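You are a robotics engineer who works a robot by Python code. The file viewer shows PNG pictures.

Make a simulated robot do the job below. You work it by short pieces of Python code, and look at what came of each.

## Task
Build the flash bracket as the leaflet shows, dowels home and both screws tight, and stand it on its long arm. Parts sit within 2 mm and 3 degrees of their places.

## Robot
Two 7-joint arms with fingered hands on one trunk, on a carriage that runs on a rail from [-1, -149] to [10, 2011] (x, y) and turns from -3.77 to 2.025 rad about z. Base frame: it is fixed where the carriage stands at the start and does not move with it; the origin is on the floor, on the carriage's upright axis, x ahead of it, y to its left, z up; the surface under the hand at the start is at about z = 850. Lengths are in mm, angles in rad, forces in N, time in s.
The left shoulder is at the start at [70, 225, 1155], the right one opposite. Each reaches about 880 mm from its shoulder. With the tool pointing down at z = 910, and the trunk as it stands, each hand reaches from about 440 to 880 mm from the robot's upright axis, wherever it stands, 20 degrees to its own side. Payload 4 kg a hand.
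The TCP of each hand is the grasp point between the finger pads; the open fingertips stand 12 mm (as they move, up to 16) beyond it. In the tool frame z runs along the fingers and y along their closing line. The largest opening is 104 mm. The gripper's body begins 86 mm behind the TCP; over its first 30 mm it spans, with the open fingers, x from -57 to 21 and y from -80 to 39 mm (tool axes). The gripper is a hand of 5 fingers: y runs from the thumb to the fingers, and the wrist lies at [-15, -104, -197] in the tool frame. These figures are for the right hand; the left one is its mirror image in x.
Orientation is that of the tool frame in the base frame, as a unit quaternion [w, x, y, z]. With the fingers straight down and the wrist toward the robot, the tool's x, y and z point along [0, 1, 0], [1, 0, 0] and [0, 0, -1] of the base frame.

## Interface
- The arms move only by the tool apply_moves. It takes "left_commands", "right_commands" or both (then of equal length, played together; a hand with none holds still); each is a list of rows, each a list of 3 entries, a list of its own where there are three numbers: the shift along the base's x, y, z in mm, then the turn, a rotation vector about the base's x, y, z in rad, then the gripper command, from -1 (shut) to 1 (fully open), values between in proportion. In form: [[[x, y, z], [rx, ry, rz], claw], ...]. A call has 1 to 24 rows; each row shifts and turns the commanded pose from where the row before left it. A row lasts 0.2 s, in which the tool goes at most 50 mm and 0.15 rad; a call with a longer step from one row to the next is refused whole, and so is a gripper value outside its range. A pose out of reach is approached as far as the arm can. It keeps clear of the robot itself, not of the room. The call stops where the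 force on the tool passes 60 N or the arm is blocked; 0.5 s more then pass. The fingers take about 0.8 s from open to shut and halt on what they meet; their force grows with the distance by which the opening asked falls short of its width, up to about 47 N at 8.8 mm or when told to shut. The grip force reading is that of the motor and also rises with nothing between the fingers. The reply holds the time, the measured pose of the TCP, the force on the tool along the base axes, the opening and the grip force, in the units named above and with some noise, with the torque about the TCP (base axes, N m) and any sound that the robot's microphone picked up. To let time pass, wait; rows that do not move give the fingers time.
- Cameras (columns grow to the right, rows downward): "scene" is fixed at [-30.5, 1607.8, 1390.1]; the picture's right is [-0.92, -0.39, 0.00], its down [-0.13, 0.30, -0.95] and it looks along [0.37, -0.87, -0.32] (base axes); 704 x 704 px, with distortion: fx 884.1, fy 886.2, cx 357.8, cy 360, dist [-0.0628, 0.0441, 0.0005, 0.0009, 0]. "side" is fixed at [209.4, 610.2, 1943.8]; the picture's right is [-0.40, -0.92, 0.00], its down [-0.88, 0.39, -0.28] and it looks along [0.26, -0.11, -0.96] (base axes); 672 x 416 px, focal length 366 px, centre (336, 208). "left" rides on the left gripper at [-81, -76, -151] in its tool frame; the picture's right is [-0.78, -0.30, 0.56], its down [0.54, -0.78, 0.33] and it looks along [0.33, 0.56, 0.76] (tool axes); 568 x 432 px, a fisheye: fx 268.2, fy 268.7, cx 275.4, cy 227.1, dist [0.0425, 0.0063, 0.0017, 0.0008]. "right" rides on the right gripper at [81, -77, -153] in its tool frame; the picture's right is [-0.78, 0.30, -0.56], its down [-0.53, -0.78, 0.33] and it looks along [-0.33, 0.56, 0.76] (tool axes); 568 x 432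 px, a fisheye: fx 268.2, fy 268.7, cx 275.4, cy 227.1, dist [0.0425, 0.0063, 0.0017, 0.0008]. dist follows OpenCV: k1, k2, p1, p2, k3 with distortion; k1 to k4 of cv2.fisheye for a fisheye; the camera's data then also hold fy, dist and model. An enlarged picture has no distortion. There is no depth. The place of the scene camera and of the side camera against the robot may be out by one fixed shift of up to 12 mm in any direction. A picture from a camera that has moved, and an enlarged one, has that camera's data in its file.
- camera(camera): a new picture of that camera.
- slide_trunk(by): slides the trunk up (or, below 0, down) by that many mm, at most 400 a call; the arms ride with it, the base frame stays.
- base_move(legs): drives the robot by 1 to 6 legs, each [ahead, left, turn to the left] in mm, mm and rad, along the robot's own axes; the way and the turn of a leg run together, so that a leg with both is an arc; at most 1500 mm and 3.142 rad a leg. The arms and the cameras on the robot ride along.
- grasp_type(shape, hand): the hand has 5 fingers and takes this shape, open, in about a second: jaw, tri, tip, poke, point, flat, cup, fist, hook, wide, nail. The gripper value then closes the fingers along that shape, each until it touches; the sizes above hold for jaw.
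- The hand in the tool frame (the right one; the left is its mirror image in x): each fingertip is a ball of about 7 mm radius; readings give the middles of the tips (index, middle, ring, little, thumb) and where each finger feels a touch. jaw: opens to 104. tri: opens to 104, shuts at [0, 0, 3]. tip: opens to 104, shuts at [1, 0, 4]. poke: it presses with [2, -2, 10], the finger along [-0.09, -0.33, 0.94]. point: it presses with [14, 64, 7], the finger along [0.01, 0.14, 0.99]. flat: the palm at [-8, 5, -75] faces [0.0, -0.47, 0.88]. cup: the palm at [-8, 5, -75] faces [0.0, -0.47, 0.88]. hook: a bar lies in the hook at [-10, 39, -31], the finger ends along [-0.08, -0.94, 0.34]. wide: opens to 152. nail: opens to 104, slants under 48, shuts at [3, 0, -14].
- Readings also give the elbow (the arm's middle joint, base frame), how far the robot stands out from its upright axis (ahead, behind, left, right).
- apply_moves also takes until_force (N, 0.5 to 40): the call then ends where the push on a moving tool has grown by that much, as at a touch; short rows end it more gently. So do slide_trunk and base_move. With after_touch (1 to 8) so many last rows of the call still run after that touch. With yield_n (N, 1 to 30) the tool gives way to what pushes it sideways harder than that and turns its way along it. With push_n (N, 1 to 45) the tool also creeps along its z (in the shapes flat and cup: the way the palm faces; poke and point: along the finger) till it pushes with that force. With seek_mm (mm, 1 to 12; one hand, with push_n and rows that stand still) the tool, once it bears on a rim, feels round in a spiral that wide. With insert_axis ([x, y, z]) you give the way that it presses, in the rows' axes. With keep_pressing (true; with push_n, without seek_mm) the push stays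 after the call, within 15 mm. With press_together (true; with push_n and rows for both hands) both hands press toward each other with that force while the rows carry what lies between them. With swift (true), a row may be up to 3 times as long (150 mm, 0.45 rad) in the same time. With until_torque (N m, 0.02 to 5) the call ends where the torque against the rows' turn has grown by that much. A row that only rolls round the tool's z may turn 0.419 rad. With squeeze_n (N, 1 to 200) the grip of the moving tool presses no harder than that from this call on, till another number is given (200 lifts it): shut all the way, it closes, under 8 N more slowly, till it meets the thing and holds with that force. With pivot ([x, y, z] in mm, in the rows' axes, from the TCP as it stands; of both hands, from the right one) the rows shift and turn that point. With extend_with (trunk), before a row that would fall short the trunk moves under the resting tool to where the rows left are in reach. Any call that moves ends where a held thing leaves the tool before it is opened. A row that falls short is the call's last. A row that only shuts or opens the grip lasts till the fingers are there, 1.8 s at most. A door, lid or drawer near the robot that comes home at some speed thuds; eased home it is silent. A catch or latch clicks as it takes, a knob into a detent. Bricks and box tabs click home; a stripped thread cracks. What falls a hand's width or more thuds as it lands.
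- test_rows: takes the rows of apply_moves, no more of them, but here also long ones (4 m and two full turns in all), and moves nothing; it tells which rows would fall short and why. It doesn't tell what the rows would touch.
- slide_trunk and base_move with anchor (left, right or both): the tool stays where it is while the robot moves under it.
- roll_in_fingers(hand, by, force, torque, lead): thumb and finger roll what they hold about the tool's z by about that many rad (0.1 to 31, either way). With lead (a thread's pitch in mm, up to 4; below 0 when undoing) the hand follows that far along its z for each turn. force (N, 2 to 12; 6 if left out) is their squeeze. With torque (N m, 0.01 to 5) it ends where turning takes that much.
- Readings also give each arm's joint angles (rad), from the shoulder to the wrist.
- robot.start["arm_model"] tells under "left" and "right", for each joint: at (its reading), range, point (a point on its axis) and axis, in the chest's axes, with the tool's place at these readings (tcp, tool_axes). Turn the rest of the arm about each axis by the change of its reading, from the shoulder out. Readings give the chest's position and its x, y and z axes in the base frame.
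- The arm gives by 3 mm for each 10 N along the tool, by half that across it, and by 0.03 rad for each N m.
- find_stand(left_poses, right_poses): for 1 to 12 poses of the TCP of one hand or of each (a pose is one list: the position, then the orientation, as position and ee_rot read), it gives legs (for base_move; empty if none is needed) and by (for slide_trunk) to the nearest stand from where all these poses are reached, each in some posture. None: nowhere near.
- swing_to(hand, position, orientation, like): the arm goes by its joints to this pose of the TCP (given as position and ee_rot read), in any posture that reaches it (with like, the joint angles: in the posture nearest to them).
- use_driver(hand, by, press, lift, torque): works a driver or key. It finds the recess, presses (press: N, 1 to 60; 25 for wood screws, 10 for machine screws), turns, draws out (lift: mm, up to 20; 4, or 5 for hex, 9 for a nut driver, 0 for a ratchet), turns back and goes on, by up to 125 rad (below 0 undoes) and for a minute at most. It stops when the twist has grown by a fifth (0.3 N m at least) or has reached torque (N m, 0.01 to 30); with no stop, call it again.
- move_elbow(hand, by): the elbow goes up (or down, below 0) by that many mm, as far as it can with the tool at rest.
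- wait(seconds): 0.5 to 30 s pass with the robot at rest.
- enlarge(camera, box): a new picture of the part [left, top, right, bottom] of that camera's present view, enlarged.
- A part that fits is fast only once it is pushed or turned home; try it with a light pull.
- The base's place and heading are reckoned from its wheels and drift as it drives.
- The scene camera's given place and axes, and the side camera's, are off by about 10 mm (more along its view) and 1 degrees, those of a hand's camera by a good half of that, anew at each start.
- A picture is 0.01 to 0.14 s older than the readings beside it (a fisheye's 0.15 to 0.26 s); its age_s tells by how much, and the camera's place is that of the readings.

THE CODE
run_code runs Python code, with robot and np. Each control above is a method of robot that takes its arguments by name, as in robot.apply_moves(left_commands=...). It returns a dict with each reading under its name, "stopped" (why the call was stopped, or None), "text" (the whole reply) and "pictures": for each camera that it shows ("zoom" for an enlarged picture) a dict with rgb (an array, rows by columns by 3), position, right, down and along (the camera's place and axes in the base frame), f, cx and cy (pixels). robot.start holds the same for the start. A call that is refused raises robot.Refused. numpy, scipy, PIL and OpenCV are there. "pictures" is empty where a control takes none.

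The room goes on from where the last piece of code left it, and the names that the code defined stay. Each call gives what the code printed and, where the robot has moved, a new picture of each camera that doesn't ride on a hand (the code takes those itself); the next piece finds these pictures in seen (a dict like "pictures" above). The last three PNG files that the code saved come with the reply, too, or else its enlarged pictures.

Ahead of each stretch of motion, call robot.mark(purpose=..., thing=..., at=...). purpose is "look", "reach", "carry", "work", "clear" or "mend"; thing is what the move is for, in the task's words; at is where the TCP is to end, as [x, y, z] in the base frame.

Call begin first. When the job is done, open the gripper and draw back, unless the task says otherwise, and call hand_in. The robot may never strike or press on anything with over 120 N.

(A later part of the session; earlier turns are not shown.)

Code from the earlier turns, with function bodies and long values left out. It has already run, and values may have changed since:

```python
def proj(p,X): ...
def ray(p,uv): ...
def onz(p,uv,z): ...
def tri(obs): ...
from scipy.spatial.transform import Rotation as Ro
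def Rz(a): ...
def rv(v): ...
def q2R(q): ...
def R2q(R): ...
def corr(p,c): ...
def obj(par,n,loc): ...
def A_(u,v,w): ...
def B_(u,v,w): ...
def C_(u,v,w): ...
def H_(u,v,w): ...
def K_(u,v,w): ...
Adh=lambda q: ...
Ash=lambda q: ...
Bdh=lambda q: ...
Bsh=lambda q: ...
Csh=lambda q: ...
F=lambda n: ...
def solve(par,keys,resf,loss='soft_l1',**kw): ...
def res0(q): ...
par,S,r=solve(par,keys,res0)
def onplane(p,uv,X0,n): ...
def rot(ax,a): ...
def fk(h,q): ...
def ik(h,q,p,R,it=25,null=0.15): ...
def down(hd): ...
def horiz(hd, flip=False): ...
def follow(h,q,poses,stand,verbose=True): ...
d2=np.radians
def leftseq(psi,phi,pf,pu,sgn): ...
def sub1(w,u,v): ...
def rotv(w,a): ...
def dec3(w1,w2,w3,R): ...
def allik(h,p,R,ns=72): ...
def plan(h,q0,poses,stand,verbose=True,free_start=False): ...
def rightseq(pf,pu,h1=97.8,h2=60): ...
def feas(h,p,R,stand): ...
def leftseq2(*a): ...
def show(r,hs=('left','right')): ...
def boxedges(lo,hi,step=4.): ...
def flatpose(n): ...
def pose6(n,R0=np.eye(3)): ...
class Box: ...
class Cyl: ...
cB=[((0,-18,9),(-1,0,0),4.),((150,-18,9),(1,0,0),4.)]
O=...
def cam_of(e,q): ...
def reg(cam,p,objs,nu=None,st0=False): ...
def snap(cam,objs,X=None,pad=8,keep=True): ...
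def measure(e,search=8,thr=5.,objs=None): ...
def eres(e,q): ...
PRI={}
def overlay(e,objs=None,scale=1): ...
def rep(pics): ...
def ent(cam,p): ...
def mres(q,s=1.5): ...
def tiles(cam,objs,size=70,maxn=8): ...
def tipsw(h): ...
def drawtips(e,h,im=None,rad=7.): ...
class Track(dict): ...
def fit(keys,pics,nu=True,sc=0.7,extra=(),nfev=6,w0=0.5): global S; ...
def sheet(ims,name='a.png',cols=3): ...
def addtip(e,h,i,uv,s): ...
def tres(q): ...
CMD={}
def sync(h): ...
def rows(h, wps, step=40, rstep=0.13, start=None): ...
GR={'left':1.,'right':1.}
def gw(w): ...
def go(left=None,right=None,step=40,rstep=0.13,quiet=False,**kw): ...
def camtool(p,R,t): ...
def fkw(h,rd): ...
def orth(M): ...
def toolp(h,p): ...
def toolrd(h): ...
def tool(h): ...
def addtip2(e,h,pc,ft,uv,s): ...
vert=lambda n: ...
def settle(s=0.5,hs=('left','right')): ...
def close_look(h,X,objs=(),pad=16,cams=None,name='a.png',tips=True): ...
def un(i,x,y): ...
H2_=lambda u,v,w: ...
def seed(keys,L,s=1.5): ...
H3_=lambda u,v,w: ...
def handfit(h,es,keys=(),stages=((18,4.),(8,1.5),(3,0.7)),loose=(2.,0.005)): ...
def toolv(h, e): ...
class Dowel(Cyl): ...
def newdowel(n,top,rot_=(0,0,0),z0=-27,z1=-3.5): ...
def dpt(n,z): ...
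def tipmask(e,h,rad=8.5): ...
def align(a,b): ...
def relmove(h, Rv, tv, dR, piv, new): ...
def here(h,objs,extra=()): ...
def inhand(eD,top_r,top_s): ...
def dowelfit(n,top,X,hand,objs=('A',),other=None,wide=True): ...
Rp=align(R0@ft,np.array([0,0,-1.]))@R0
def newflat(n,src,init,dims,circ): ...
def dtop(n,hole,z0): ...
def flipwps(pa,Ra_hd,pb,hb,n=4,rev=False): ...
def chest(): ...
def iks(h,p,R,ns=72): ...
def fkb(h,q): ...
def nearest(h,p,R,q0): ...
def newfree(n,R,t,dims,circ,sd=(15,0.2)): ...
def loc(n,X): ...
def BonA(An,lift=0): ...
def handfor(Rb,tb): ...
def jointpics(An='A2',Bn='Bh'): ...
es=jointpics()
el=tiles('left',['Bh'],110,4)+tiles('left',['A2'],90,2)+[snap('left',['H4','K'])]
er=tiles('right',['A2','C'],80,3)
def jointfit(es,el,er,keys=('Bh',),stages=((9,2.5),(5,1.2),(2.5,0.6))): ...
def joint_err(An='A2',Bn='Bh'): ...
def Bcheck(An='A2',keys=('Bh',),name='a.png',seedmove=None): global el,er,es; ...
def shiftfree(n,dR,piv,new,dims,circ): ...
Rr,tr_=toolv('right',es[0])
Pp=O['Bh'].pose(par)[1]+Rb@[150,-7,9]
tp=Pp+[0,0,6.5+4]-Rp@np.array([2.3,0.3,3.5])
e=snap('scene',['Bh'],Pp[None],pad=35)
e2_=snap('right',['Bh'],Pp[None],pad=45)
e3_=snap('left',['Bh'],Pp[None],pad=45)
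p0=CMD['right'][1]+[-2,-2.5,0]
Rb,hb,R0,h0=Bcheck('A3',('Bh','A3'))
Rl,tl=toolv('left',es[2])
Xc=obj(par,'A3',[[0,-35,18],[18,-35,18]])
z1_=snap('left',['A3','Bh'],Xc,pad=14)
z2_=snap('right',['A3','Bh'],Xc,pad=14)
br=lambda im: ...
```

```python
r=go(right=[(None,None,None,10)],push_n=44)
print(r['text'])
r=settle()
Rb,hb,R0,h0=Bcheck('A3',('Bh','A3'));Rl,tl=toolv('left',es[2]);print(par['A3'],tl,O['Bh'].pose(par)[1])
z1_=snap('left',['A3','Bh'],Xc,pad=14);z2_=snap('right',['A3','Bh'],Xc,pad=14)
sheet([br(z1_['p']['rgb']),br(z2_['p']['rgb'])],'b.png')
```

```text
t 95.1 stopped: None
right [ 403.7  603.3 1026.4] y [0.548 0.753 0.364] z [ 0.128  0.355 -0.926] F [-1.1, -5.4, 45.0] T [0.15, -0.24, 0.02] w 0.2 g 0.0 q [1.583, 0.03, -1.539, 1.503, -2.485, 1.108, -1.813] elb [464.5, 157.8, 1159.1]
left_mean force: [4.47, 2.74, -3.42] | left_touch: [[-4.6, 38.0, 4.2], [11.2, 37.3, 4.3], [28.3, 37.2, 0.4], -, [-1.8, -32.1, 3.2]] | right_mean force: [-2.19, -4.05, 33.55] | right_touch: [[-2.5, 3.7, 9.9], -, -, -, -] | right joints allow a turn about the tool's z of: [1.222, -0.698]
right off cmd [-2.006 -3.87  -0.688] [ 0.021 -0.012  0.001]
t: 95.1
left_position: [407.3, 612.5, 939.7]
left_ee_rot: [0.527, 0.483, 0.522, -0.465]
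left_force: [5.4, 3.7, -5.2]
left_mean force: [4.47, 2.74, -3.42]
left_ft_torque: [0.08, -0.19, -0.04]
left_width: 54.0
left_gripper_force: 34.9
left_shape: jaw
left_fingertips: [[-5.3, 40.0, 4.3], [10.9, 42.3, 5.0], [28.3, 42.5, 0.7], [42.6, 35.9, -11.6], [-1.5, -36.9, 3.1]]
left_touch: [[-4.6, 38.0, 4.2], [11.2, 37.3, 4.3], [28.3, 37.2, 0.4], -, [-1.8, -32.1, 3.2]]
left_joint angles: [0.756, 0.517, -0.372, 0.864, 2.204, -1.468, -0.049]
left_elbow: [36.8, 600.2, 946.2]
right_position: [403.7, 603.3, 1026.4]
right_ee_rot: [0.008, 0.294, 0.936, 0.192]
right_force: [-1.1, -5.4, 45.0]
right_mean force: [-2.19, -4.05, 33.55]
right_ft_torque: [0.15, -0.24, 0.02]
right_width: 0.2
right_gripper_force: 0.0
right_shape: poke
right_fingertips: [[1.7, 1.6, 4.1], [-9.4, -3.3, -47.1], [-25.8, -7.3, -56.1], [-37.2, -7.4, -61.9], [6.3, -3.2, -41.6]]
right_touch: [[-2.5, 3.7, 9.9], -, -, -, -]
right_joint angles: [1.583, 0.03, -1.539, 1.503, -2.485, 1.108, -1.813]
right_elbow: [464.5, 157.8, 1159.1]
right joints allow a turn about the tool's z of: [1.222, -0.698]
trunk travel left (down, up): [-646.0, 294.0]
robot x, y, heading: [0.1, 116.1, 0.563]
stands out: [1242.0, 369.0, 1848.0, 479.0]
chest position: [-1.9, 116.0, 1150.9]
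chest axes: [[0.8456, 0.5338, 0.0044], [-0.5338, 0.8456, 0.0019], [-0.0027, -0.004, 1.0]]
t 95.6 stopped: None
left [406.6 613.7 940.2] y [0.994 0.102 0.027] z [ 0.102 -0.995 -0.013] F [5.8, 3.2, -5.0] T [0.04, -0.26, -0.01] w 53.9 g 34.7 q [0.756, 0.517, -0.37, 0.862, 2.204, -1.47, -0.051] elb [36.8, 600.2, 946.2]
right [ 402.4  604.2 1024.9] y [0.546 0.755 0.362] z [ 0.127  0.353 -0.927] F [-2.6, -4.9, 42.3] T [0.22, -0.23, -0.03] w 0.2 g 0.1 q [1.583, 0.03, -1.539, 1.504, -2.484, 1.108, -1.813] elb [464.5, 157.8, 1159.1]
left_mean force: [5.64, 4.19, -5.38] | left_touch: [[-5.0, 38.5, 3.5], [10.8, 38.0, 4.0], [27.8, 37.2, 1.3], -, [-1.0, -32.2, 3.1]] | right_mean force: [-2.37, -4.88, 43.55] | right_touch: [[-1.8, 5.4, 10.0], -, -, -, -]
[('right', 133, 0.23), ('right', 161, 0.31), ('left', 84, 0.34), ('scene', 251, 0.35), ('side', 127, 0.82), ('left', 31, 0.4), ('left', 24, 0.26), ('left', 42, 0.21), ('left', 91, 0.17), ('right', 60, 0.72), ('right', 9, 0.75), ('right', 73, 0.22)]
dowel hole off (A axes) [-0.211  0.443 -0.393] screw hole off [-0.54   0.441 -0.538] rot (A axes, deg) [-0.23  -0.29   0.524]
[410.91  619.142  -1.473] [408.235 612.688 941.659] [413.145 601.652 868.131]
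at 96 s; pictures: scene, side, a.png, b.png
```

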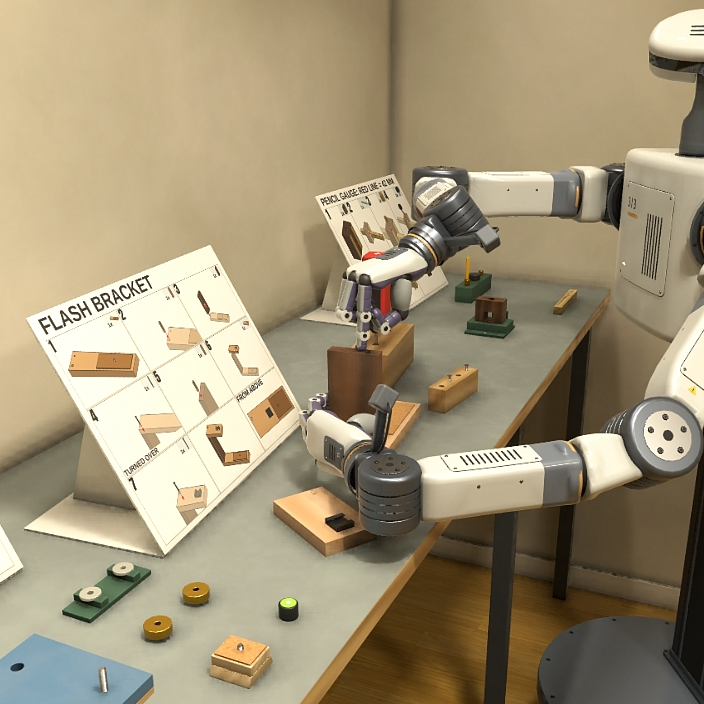

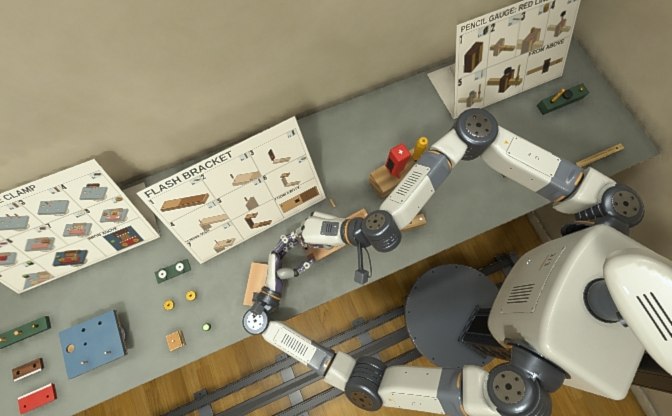

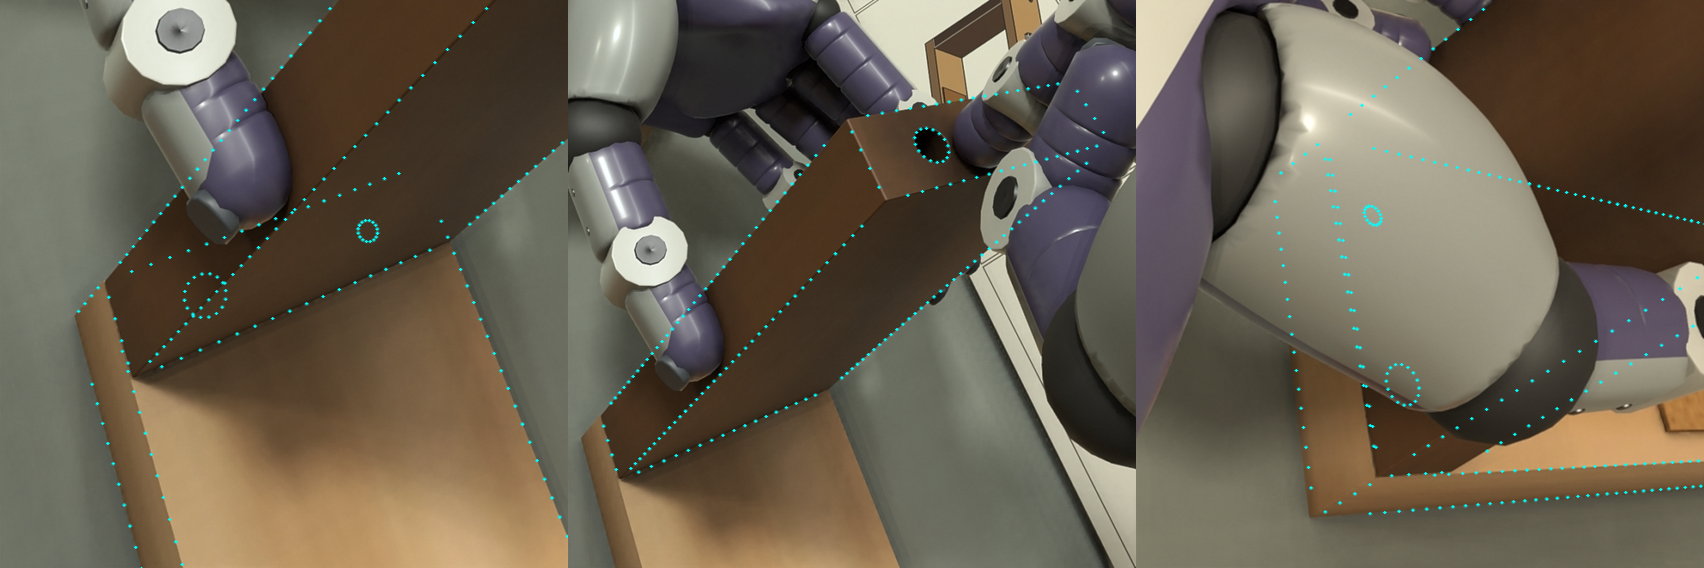

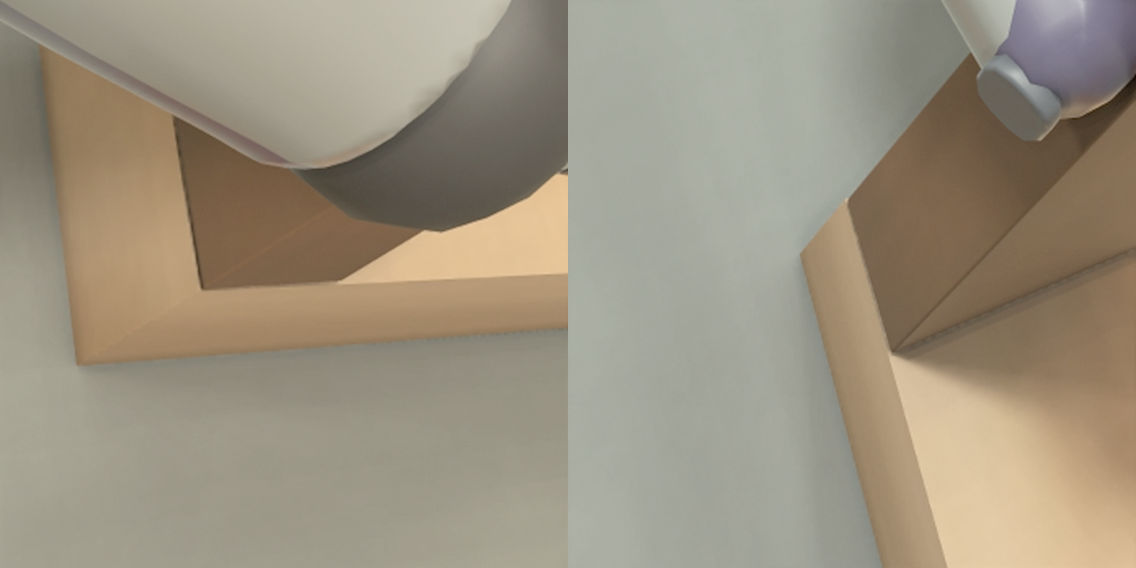

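```python
hdE=par['K'][2]+np.pi;RE=down(hdE);print(np.degrees(hdE),par['E'])
robot.mark(purpose='reach',thing='electric driver',at=[float(par['E'][0]),float(par['E'][1]),1030])
sync('right');p0=CMD['right'][1]
r=go(right=[(p0+[0,0,60],None,None,3),((470,470,1150),down(d2(75)),None,4),((517,330,1165),RE,None,4),(None,None,None,2)])
r=robot.grasp_type(shape='jaw',hand='right');GR['right']=1.;show(r);sync('right')
robot.mark(purpose='work',thing='upright on the long arm',at=list(map(float,tl+[0,0,15])))
r=go(left=[(None,None,-1,3),(CMD['left'][1]+[0,0,18],None,-1,5),(None,None,-1,6)],squeeze_n=200)
print(r['left_fingertips'])
Rb,tb=O['Bh'].pose(par);newfree('Bh',Rb,tb+[0,0,16],(150,70,18),cB)
# the long arm now rides with the upright
RAB=np.array([[0,0,-1],[0,1,0],[1,0,0.]])
def Apose_from(Bn): 
    def f(q):
        Rb,tb=O[Bn].pose(q);Ra=Rb@RAB.T@Rz(q['yawA'][0]);return Ra,tb+Rb@[0,-18,9]-Ra@[9,-18,18]
    return f
par['yawA']=np.array([-0.005]);PRI['yawA']=(np.zeros(1),np.array([0.05]))
cAu=[((9,18,0),(0,0,-1),4.)]
O['Ah']=Box(Apose_from('Bh'),(220,70,18),cAu)
es=[snap('scene',['Ah','Bh']),snap('right',['Ah','Bh']),snap('side',['Ah','Bh'])];sheet([overlay(e) for e in es])
```

```text
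97.60196467960516 [ 516.939  293.014 1076.314]
t 98.1 stopped: None
right [ 496.4  392.7 1128.3] y [ 0.046  0.998 -0.038] z [ 0.007 -0.038 -0.999] F [0.4, 0.5, 0.1] T [-0.03, 0.01, -0.01] w 0.2 g 0.1 q [1.667, 0.494, -1.168, 1.569, -1.574, 1.419, -3.007] elb [514.8, 7.6, 1189.7]
left_touch: [[-7.4, 37.7, 3.8], [11.2, 37.2, 3.6], [27.5, 36.3, -0.4], -, [-3.0, -32.7, 2.1]] | right hand out of reach, approached as far as the arm can: row 10 (row 10: joint 7 at its end (1 is at the shoulder); short by 27.0 mm and 0.07 rad) | right joints allow a turn about the tool's z of: [2.793, 0.0]
right off cmd [-19.246  62.547 -35.195] [-0.038 -0.013 -0.181]
t 99.0 stopped: None
left [408.9 614.8 941. ] y [0.995 0.097 0.023] z [ 0.097 -0.995 -0.004] F [-0.7, -0.4, 0.9] T [-0.01, -0.03, -0.06] w 53.4 g 34.6 q [0.75, 0.52, -0.37, 0.876, 2.208, -1.468, -0.04] elb [36.6, 600.4, 944.7]
right [ 496.6  392.8 1126.9] y [ 0.046  0.998 -0.04 ] z [ 0.007 -0.04  -0.999] F [0.0, -0.3, -0.8] T [0.0, 0.02, 0.0] w 92.0 g 0.1 q [1.667, 0.492, -1.169, 1.569, -1.574, 1.419, -3.005] elb [514.8, 7.6, 1189.7]
left_touch: [[-5.3, 38.3, 3.5], [11.0, 37.0, 3.5], [26.4, 35.7, 0.3], -, [-2.8, -32.7, 3.0]]
t 102.5 stopped: None
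left [409.3 614.5 957.3] y [0.995 0.098 0.021] z [ 0.098 -0.995 -0.011] F [0.7, -0.5, -2.1] T [0.19, 0.04, 0.0] w 49.9 g 47.3 q [0.756, 0.536, -0.365, 0.929, 2.203, -1.45, 0.007] elb [36.7, 603.2, 951.3]
left_mean force: [0.06, 0.1, -3.13] | left_touch: [[-5.4, 36.7, 3.5], [10.5, 36.0, 3.7], [27.0, 35.2, 0.5], [43.5, 33.5, -7.1], [-2.8, -32.1, 2.9]] | right_mean force: [-0.08, 0.2, 0.07] | left joints allow a turn about the tool's z of: [0.698, -1.745]
left off cmd [ 2.318  4.081 -1.553] [0.009 0.003 0.01 ]
[[-6.4, 39.7, 5.2], [10.7, 39.4, 3.8], [26.8, 40.1, 0.3], [42.9, 36.3, -12.8], [-2.3, -37.2, 3.8]]
sheet scale 0.8522727272727273
at 106 s; pictures: scene, side, a.png
```

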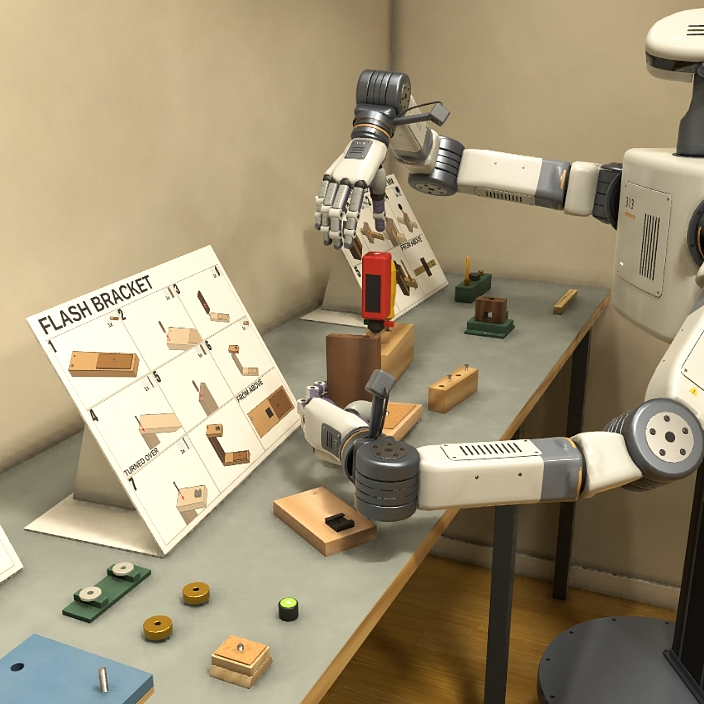

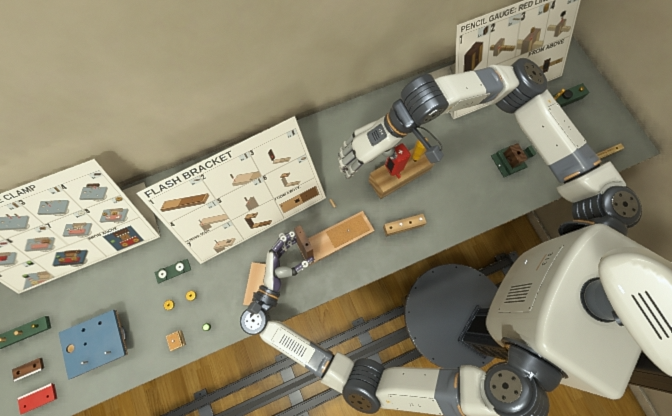

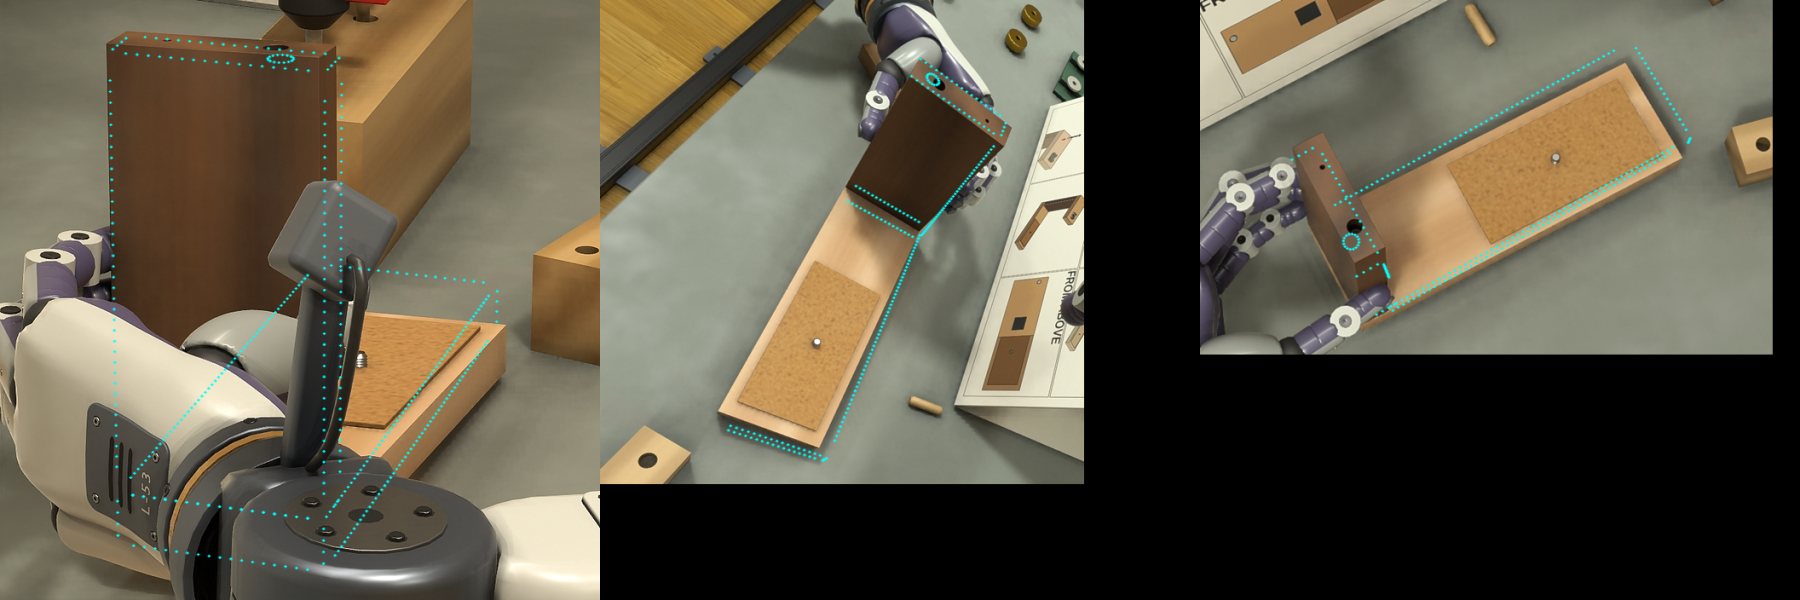

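```python
ss=0.85227
def un(i,x,y): return ((x-600*i)/ss,y/ss)
L=[(es[0],loc('Bh',(150,35,18)),un(0,107,43)),(es[0],loc('Bh',(150,-35,18)),un(0,320,55)),(es[0],loc('Ah',(220,-35,18)),un(0,505,324)),(es[1],loc('Ah',(220,-35,18)),un(1,718,411)),(es[1],loc('Ah',(220,35,18)),un(1,820,446)),(es[1],loc('Bh',(150,35,0)),un(1,1005,144)),(es[2],loc('Ah',(220,35,18)),un(2,1628,63)),(es[2],loc('Bh',(150,35,0)),un(2,1323,133))]
seed(['Bh'],L)
el=tiles('left',['Bh'],110,3)+[snap('left',['K'])];er=[snap('right',['H4']),snap('right',['C'])]
jointfit(es,el,er,('Bh','yawA'))
Rl,tl=toolv('left',el[0]);Rb,tb=O['Bh'].pose(par);G_R,G_t=Rl.T@Rb,Rl.T@(tb-tl);print(G_R,G_t,par['yawA'],S['yawA'])
print('A corners z',O['Ah'].pose(par)[1][2],loc('Ah',(220,35,0))(par),loc('Ah',(220,-35,0))(par));print(Rb)
sheet([overlay(e) for e in es])
```

```text
seed res 4.632649270606862
[('scene', 252, 0.64), ('right', 201, 0.27), ('side', 240, 0.42), ('left', 29, 0.49), ('left', 31, 0.62), ('left', 43, 0.62), ('left', 95, 0.21), ('right', 44, 0.41), ('right', 30, 0.43)]
[[-0.996  0.059 -0.061]
 [ 0.059  0.998  0.008]
 [ 0.062  0.004 -0.998]] [73.152 -1.678  7.141] [-0.009] [0.002]
A corners z 868.9783109218581 [[460.54  411.943 852.427]] [[390.85 405.97 855.2 ]]
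[[ 0.045  0.995 -0.091]
 [-0.065  0.094  0.993]
 [ 0.997 -0.039  0.069]]
sheet scale 0.8522727272727273
at 112 s; pictures: a.png
```

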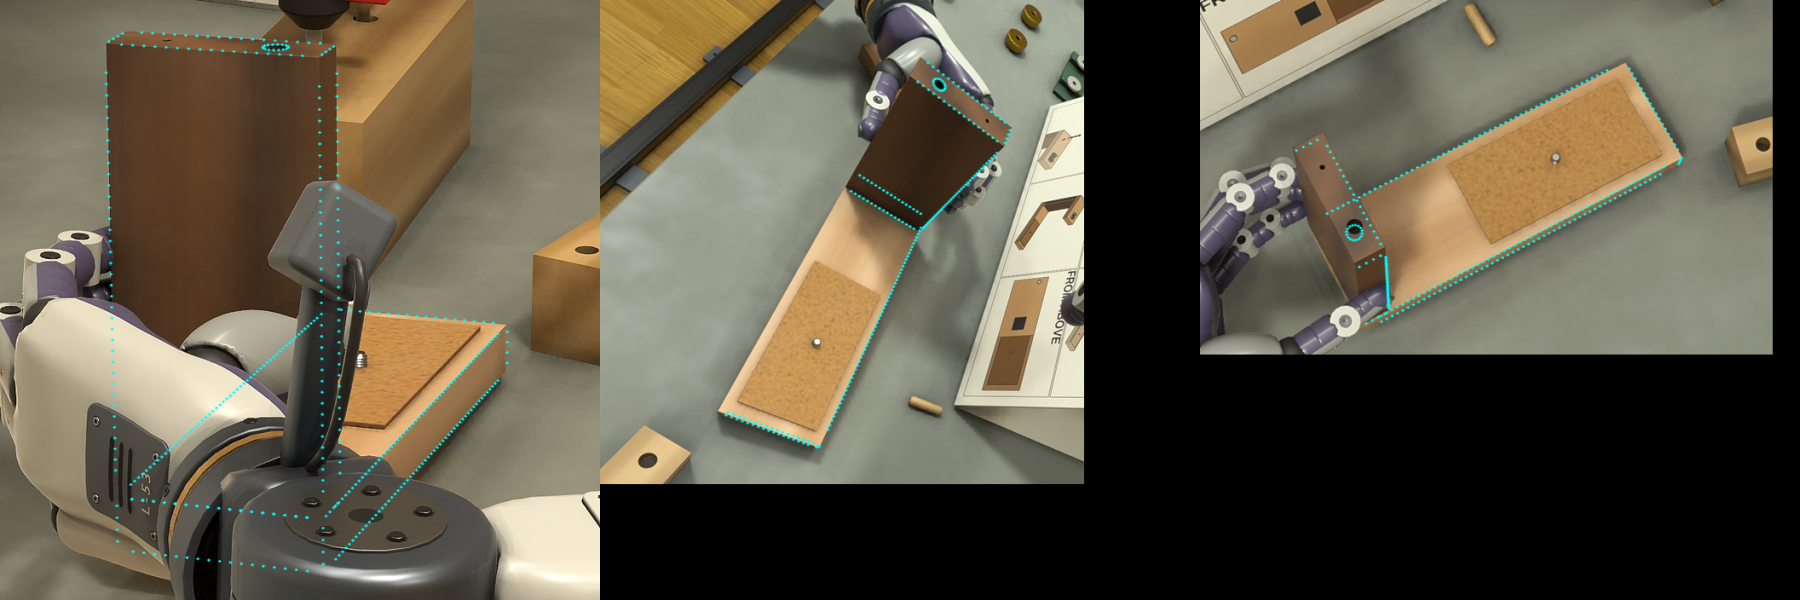

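```python
r=settle();print(r['left_fingertips'])
es2=[snap('scene',['Ah','Bh']),snap('right',['Ah','Bh']),snap('side',['Ah','Bh'])];el2=tiles('left',['Bh'],110,3)+[snap('left',['K'])];er2=[snap('right',['H4']),snap('right',['C'])]
jointfit(es2,el2,er2,('Bh','yawA'))
Rl,tl=toolv('left',el2[0]);Rb,tb=O['Bh'].pose(par);G_R,G_t=Rl.T@Rb,Rl.T@(tb-tl);print(G_R,G_t,par['yawA'],S['yawA'])
print('A corners z',O['Ah'].pose(par)[1][2],loc('Ah',(220,35,0))(par),loc('Ah',(220,-35,0))(par))
e=snap('side',['Bh'],tipsw('left'),pad=12);e2_=snap('left',['Bh'],tipsw('left')[:4],pad=25);e3_=snap('right',['Bh'],tipsw('left'),pad=12);sheet([br(x['p']['rgb']) for x in (e,e2_,e3_)])
```

```text
t 114.3 stopped: None
left [408.8 613.8 957.1] y [0.995 0.097 0.023] z [ 0.097 -0.995 -0.008] F [-0.9, 0.0, -2.3] T [0.14, 0.01, -0.06] w 49.9 g 46.8 q [0.752, 0.534, -0.361, 0.927, 2.206, -1.454, 0.005] elb [31.7, 603.3, 948.0]
right [ 497.1  393.2 1126.5] y [ 0.046  0.998 -0.04 ] z [ 0.007 -0.04  -0.999] F [0.1, -0.2, -0.1] T [0.0, 0.04, 0.0] w 95.0 g 0.0 q [1.667, 0.492, -1.169, 1.569, -1.576, 1.419, -3.005] elb [514.8, 7.6, 1189.7]
left_mean force: [0.29, -0.03, -2.87] | left_touch: [[-6.3, 36.8, 3.6], [11.9, 35.7, 3.8], [28.1, 35.1, 0.8], [44.0, 34.1, -9.2], [-1.2, -32.4, 3.2]] | right_mean force: [0.03, 0.42, 0.03]
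[[-6.4, 39.7, 5.2], [10.7, 39.4, 3.8], [27.8, 39.8, 0.7], [44.0, 36.9, -13.2], [-2.3, -37.2, 3.8]]
[('scene', 257, 0.31), ('right', 201, 0.13), ('side', 296, 0.24), ('left', 28, 0.99), ('left', 21, 0.76), ('left', 46, 0.72), ('left', 92, 0.55), ('right', 44, 0.45), ('right', 33, 0.35)]
[[-0.996  0.059 -0.068]
 [ 0.059  0.998  0.009]
 [ 0.069  0.005 -0.998]] [72.91  -1.41   6.889] [-0.009] [0.002]
A corners z 868.5613784724106 [[460.821 411.985 850.534]] [[391.108 406.075 852.797]]
sheet scale 0.8928571428571429
at 126 s; pictures: scene, side, a.png
```

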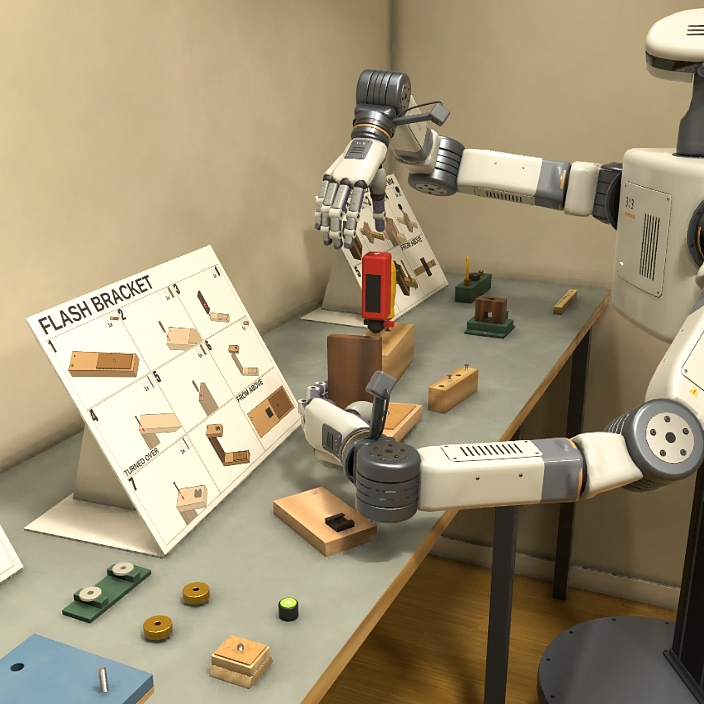

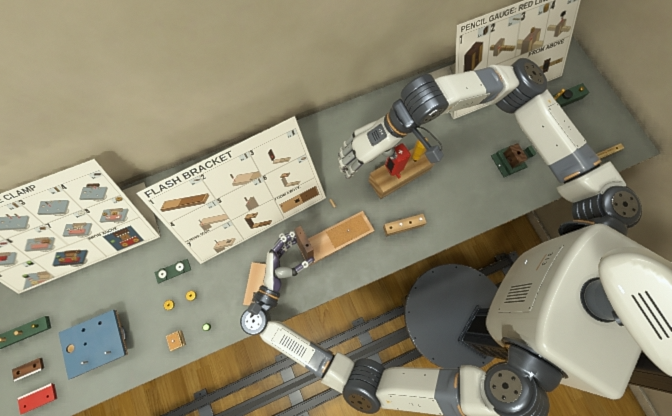

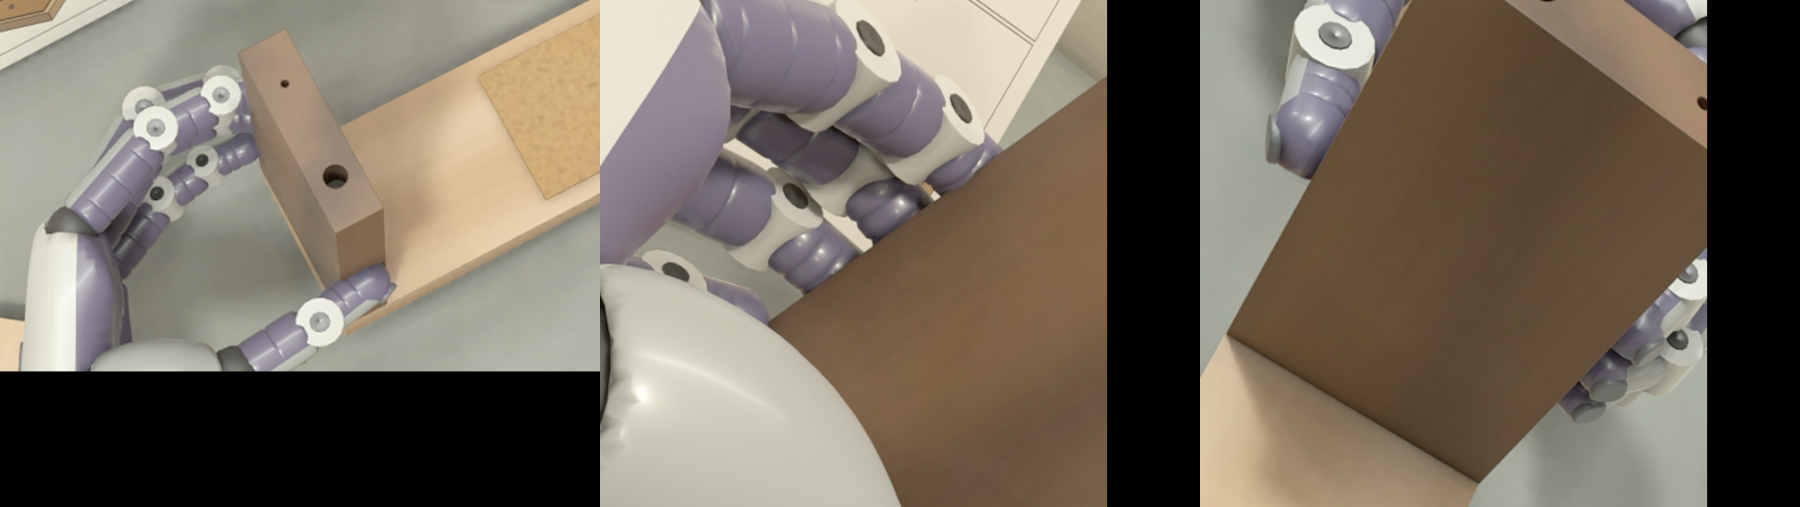

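```python
for hd in (97.6,7.6):
  for z in (1030,1130):
    Q,E=iks('right',np.r_[par['E'][:2],z],down(d2(hd)),24);m=(Q[:,5]>0)&(Q[:,1]<1.5);print(hd,z);print(np.round(np.c_[Q[m],E[m]],2))
```

```text
97.6 1030
[[   1.55    0.87   -1.32    1.83   -1.4     1.17    2.95  510.45 -118.17 1151.98]
 [   1.28    0.79   -0.95    1.83   -1.56    1.38    2.97  509.69  -96.42 1090.81]
 [   1.09    0.65   -0.65    1.83   -1.71    1.59    2.95  499.8   -62.17 1036.56]
 [   0.97    0.47   -0.42    1.83   -1.87    1.8     2.91  481.47  -17.75  992.91]
 [   0.9     0.28   -0.23    1.83   -2.05    2.      2.82  455.93   33.81  962.84]
 [   2.36    0.68   -2.42    1.83   -0.66    0.62    2.54  460.59  -98.39 1334.59]
 [   2.15    0.81   -2.11    1.83   -0.99    0.77    2.76  485.03 -119.19 1278.17]
 [   1.86    0.88   -1.73    1.83   -1.22    0.96    2.89  502.04 -125.94 1215.88]]
97.6 1130
[[   1.71    0.8    -1.23    1.71   -1.29    1.36    2.97  512.53  -97.76 1192.94]
 [   1.21    0.4    -0.39    1.71   -1.8     1.96    2.99  503.45   22.07 1058.29]
 [   2.48    0.69   -2.31    1.71   -0.6     0.86    2.58  440.67 -109.89 1358.05]
 [   2.26    0.79   -1.98    1.71   -0.88    1.      2.77  471.82 -119.78 1305.89]
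 [   1.99    0.83   -1.61    1.71   -1.1     1.17    2.9   496.33 -115.65 1249.57]]
7.6 1030
[[   1.66    0.62   -1.43    2.02   -2.07    1.84   -1.44  520.07  -35.02 1180.1 ]
 [   2.53    0.28   -2.48    2.02   -1.55    0.97   -1.23  395.13    4.41 1413.8 ]
 [   2.38    0.44   -2.27    2.02   -1.68    1.19   -1.24  442.47  -21.72 1369.44]
 [   2.17    0.56   -2.03    2.02   -1.8     1.42   -1.28  480.68  -37.59 1313.05]
 [   1.92    0.62   -1.74    2.02   -1.92    1.63   -1.35  507.15  -42.13 1248.47]]
7.6 1130
[[   1.79    0.57   -1.29    1.9    -1.94    1.98   -1.56  513.72  -22.23 1222.28]
 [   2.67    0.35   -2.38    1.9    -1.32    1.12   -1.51  370.85  -34.51 1434.42]
 [   2.5     0.48   -2.15    1.9    -1.48    1.33   -1.47  420.92  -49.46 1392.73]
 [   2.28    0.57   -1.88    1.9    -1.63    1.55   -1.47  463.23  -52.39 1341.06]
 [   2.04    0.6    -1.58    1.9    -1.77    1.77   -1.5   494.88  -43.1  1282.93]]
at 126 s; pictures: none, as the robot has not moved
```

```python
def hp(hd,pitch,roll): return Rz(hd)@rv([0,-pitch,0])@horiz(0)@Rz(roll)
def Lpts():
    Rb,tb=O['Bh'].pose(par);P_=np.vstack([O['Bh'].pts(par),O['Ah'].pts(par)]);return (P_-tb)@Rb@G_R.T+G_t
LP=Lpts()
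def clear(P_):
    zt=par['zt'][0];o={}
    o['table']=P_[:,2].min()-zt
    def bx(n,d,z): q=(P_-obj(par,n,[0,0,0])[0])@Rz(par[n][2])-[d[0]/2,0,z/2];return np.linalg.norm(np.maximum(np.abs(q)-[d[0]/2,d[1]/2,z/2],0),axis=1).min()
    o['holder']=bx('H4',(120,30),48);o['block']=bx('K',(190,70),70);o['C']=bx('C',(120,70),26)
    o['driver']=np.linalg.norm(np.c_[P_[:,:2]-par['E'][:2],np.maximum(P_[:,2]-1077,0)],axis=1).min()-27
    f0=np.array([548,495,850.]);u=np.array([-0.086,0.996,0]);s=np.array([149,14,265.]);s/=np.linalg.norm(s);q=P_-f0;a=q@u;b=q@s;n=q@np.cross(u,s)
    o['leaflet']=np.linalg.norm(np.c_[np.maximum(-a,0),np.maximum(b-305,0),np.maximum(-n,0)],axis=1).min()
    return {k:int(v) for k,v in o.items()}
def flippath(P0,h0,P1,h1,p0,p1,n=22): return [(P0+(P1-P0)*k,hp(h0+(h1-h0)*k,p0+(p1-p0)*k,np.pi*k),-1,1) for k in np.linspace(0,1,n+1)[1:]]
CMD['left']=(Rl,tl);hd0=np.arctan2(Rl[1,2],Rl[0,2]);P0=np.r_[tl[:2],1003];
for psi,PF in ((d2(-5),np.array([345,520,1003.])),(d2(0),np.array([345,520,1003.]))):
    fp=flippath(P0,hd0,PF,psi,d2(3),d2(9),24)
    w=[(P0,hp(hd0,d2(3),0),-1,1)]+fp[1::2]+[(np.r_[PF[:2],927],hp(psi,d2(9),np.pi),-1,1),(np.r_[PF[:2],925],hp(psi,d2(0),np.pi),-1,1)]
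    a,_,_=rows('left',w);print(robot.test_rows(left_commands=a)['text'])
for p,R,_,_ in fp[1::2]: print(np.round(p),clear(LP@R.T+p))
a,_,_=rows('left',[(P0,hp(hd0,d2(3),0),-1,1)]+fp);print([round(float(np.linalg.norm(x[1])),3) for x in a])
hdE=par['K'][2]+np.pi/2;RE=down(hdE);sync('right')
wr=[((508,335,1135),down(d2(48)),gw(80),5),(np.r_[par['E'][:2],1110],RE,gw(58),6)]
a,_,_=rows('right',wr+[(np.r_[par['E'][:2],1030],RE,None,1),(np.r_[par['E'][:2],1130],RE,None,1),((372,329,1100),down(d2(15)),None,1),((372,329,1060),None,None,1),((372,329,1240),None,None,1),((345,502,1240),down(d2(50)),None,1),((345,502,1170),None,None,1)]);print(robot.test_rows(right_commands=a)['text'])
```

```text
every row is in reach
left fingertips at the last pose, as now bent (base frame): [[346.0, 480.0, 919.0], [346.0, 480.0, 936.0], [343.0, 481.0, 953.0], [331.0, 485.0, 969.0], [352.0, 558.0, 922.0]]
every row is in reach
left fingertips at the last pose, as now bent (base frame): [[350.0, 480.0, 919.0], [350.0, 480.0, 936.0], [346.0, 481.0, 953.0], [334.0, 484.0, 969.0], [349.0, 558.0, 922.0]]
[ 404.  607. 1003.] {'table': 55, 'holder': 51, 'block': 62, 'C': 101, 'driver': 90, 'leaflet': 87}
[ 398.  599. 1003.] {'table': 57, 'holder': 93, 'block': 59, 'C': 105, 'driver': 87, 'leaflet': 68}
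[ 393.  591. 1003.] {'table': 63, 'holder': 133, 'block': 68, 'C': 106, 'driver': 94, 'leaflet': 53}
[ 388.  583. 1003.] {'table': 76, 'holder': 170, 'block': 89, 'C': 107, 'driver': 120, 'leaflet': 43}
[ 382.  575. 1003.] {'table': 93, 'holder': 170, 'block': 124, 'C': 109, 'driver': 152, 'leaflet': 30}
[ 377.  567. 1003.] {'table': 114, 'holder': 147, 'block': 161, 'C': 117, 'driver': 182, 'leaflet': 20}
[ 372.  559. 1003.] {'table': 105, 'holder': 131, 'block': 195, 'C': 132, 'driver': 197, 'leaflet': 30}
[ 366.  552. 1003.] {'table': 89, 'holder': 124, 'block': 191, 'C': 154, 'driver': 201, 'leaflet': 48}
[ 361.  544. 1003.] {'table': 77, 'holder': 118, 'block': 183, 'C': 178, 'driver': 200, 'leaflet': 71}
[ 356.  536. 1003.] {'table': 70, 'holder': 105, 'block': 172, 'C': 191, 'driver': 194, 'leaflet': 94}
[ 350.  528. 1003.] {'table': 69, 'holder': 101, 'block': 168, 'C': 189, 'driver': 185, 'leaflet': 118}
[ 345.  520. 1003.] {'table': 73, 'holder': 106, 'block': 173, 'C': 176, 'driver': 173, 'leaflet': 137}
[0.067, 0.148, 0.148, 0.148, 0.148, 0.149, 0.149, 0.149, 0.149, 0.149, 0.15, 0.15, 0.15, 0.15, 0.151, 0.151, 0.151, 0.151, 0.152, 0.152, 0.152, 0.152, 0.152, 0.153, 0.153]
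every row is in reach
right fingertips at the last pose, as now bent (base frame): [[378.0, 550.0, 1168.0], [391.0, 540.0, 1167.0], [404.0, 529.0, 1171.0], [415.0, 518.0, 1191.0], [307.0, 455.0, 1170.0]]
at 129 s; pictures: scene, side
```

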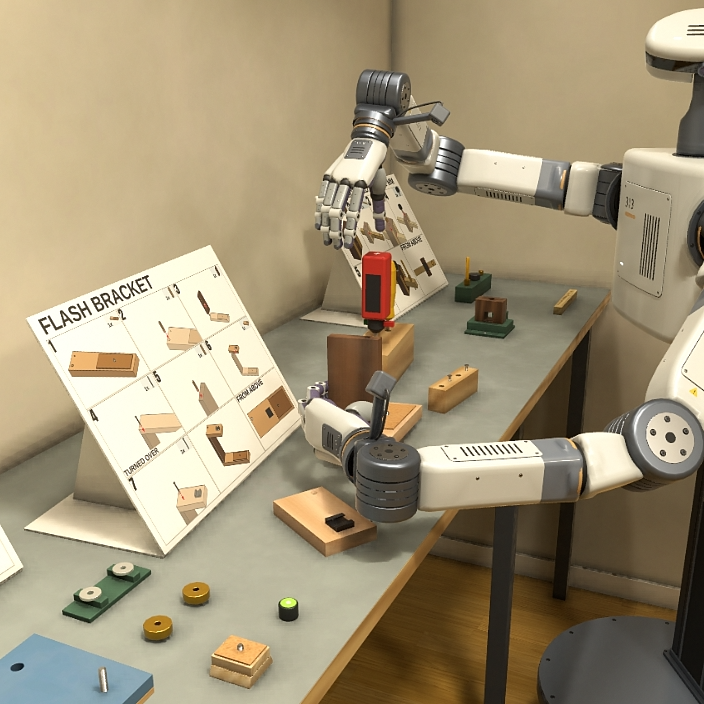

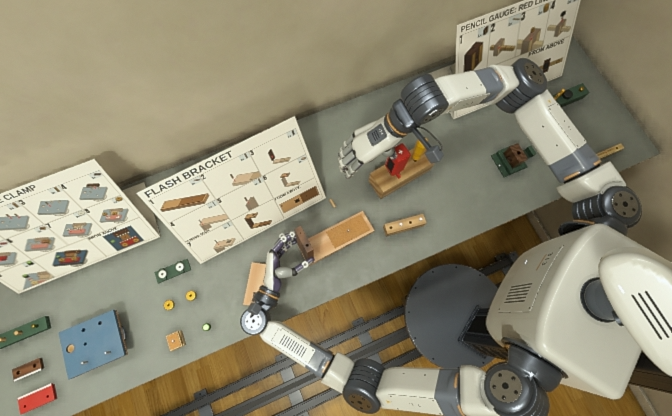

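```python
psi=d2(0);PF=np.array([345,520,965.])
def flipfun(Pa,ha,Pb,hb,pa,pb,pm=d2(60),margin=30):
    def f(k):
        ph=np.pi*k;p=-pm*np.sin(ph)**1.2+pa*(1-k)**3+pb*k**3;R=hp(ha+(hb-ha)*k,p,ph)
        P_=Pa+(Pb-Pa)*k;P_=P_+[0,0,165*np.sin(ph)**1.1];return P_,R
    return f
def sample(f,k0,k1,rs=0.14,ps=45):
    ks=np.linspace(k0,k1,400);Ps=[f(float(np.clip(k,0,1))) for k in ks];d=[0]
    for (p0,R0),(p1,R1) in zip(Ps[:-1],Ps[1:]): d.append(d[-1]+max(np.linalg.norm(p1-p0)/ps,np.linalg.norm(Ro.from_matrix(R1@R0.T).as_rotvec())/rs))
    n=int(np.ceil(d[-1]));return [f(float(np.clip(np.interp(x,d,ks),0,1)))+(-1,1) for x in np.linspace(0,d[-1],n+1)[1:]]
P0=np.r_[tl[0]-10,tl[1],1005];ff=flipfun(P0,hd0,PF+[0,0,5],psi,d2(3),d2(8))
f1=sample(ff,0,0.5);f2=sample(ff,0.5,1);print(len(f1),len(f2))
for p,R,_,_ in (f1+f2)[::2]+f2[-1:]:
    g=R.T@[0,0,-1.];print(np.round(p),clear(LP@R.T+p),'twist %.2f grip %.2f'%(0.18*abs(g[1]),0.192*g[0]-0.138*g[2]))
w=[(P0,ff(0)[1],-1,1)]+(f1+f2)[1::2]+[(np.r_[PF[:2],927],hp(psi,d2(8),np.pi),-1,1),(np.r_[PF[:2],925],hp(psi,0,np.pi),-1,1)]
a,_,_=rows('left',w);print(len(a),robot.test_rows(left_commands=a)['text'])
```

```text
13 13
[ 397.  612. 1017.] {'table': 56, 'holder': 35, 'block': 72, 'C': 98, 'driver': 102, 'leaflet': 112} twist 0.02 grip 0.19
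[ 394.  606. 1043.] {'table': 46, 'holder': 60, 'block': 88, 'C': 111, 'driver': 115, 'leaflet': 92} twist 0.05 grip 0.15
[ 391.  600. 1070.] {'table': 42, 'holder': 97, 'block': 114, 'C': 131, 'driver': 140, 'leaflet': 71} twist 0.08 grip 0.11
[ 387.  594. 1097.] {'table': 47, 'holder': 137, 'block': 145, 'C': 148, 'driver': 170, 'leaflet': 59} twist 0.10 grip 0.05
[ 383.  587. 1122.] {'table': 60, 'holder': 177, 'block': 175, 'C': 155, 'driver': 200, 'leaflet': 60} twist 0.10 grip -0.01
[ 378.  579. 1144.] {'table': 82, 'holder': 212, 'block': 201, 'C': 154, 'driver': 223, 'leaflet': 67} twist 0.10 grip -0.07
[ 372.  567. 1152.] {'table': 103, 'holder': 233, 'block': 207, 'C': 163, 'driver': 225, 'leaflet': 71} twist 0.09 grip -0.12
[ 365.  556. 1135.] {'table': 116, 'holder': 242, 'block': 195, 'C': 195, 'driver': 208, 'leaflet': 62} twist 0.10 grip -0.15
[ 361.  547. 1107.] {'table': 133, 'holder': 209, 'block': 193, 'C': 219, 'driver': 196, 'leaflet': 51} twist 0.11 grip -0.18
[ 357.  540. 1076.] {'table': 150, 'holder': 170, 'block': 201, 'C': 232, 'driver': 190, 'leaflet': 48} twist 0.10 grip -0.20
[ 353.  534. 1045.] {'table': 111, 'holder': 134, 'block': 201, 'C': 214, 'driver': 185, 'leaflet': 57} twist 0.08 grip -0.21
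[ 350.  529. 1014.] {'table': 79, 'holder': 107, 'block': 182, 'C': 195, 'driver': 179, 'leaflet': 77} twist 0.05 grip -0.20
[347. 523. 984.] {'table': 51, 'holder': 98, 'block': 174, 'C': 178, 'driver': 173, 'leaflet': 104} twist 0.02 grip -0.18
[345. 520. 970.] {'table': 40, 'holder': 102, 'block': 173, 'C': 170, 'driver': 169, 'leaflet': 117} twist 0.00 grip -0.17
16 every row is in reach
left fingertips at the last pose, as now bent (base frame): [[349.0, 480.0, 919.0], [349.0, 480.0, 936.0], [345.0, 481.0, 953.0], [334.0, 484.0, 969.0], [348.0, 558.0, 923.0]]
at 132 s; pictures: scene, side
```

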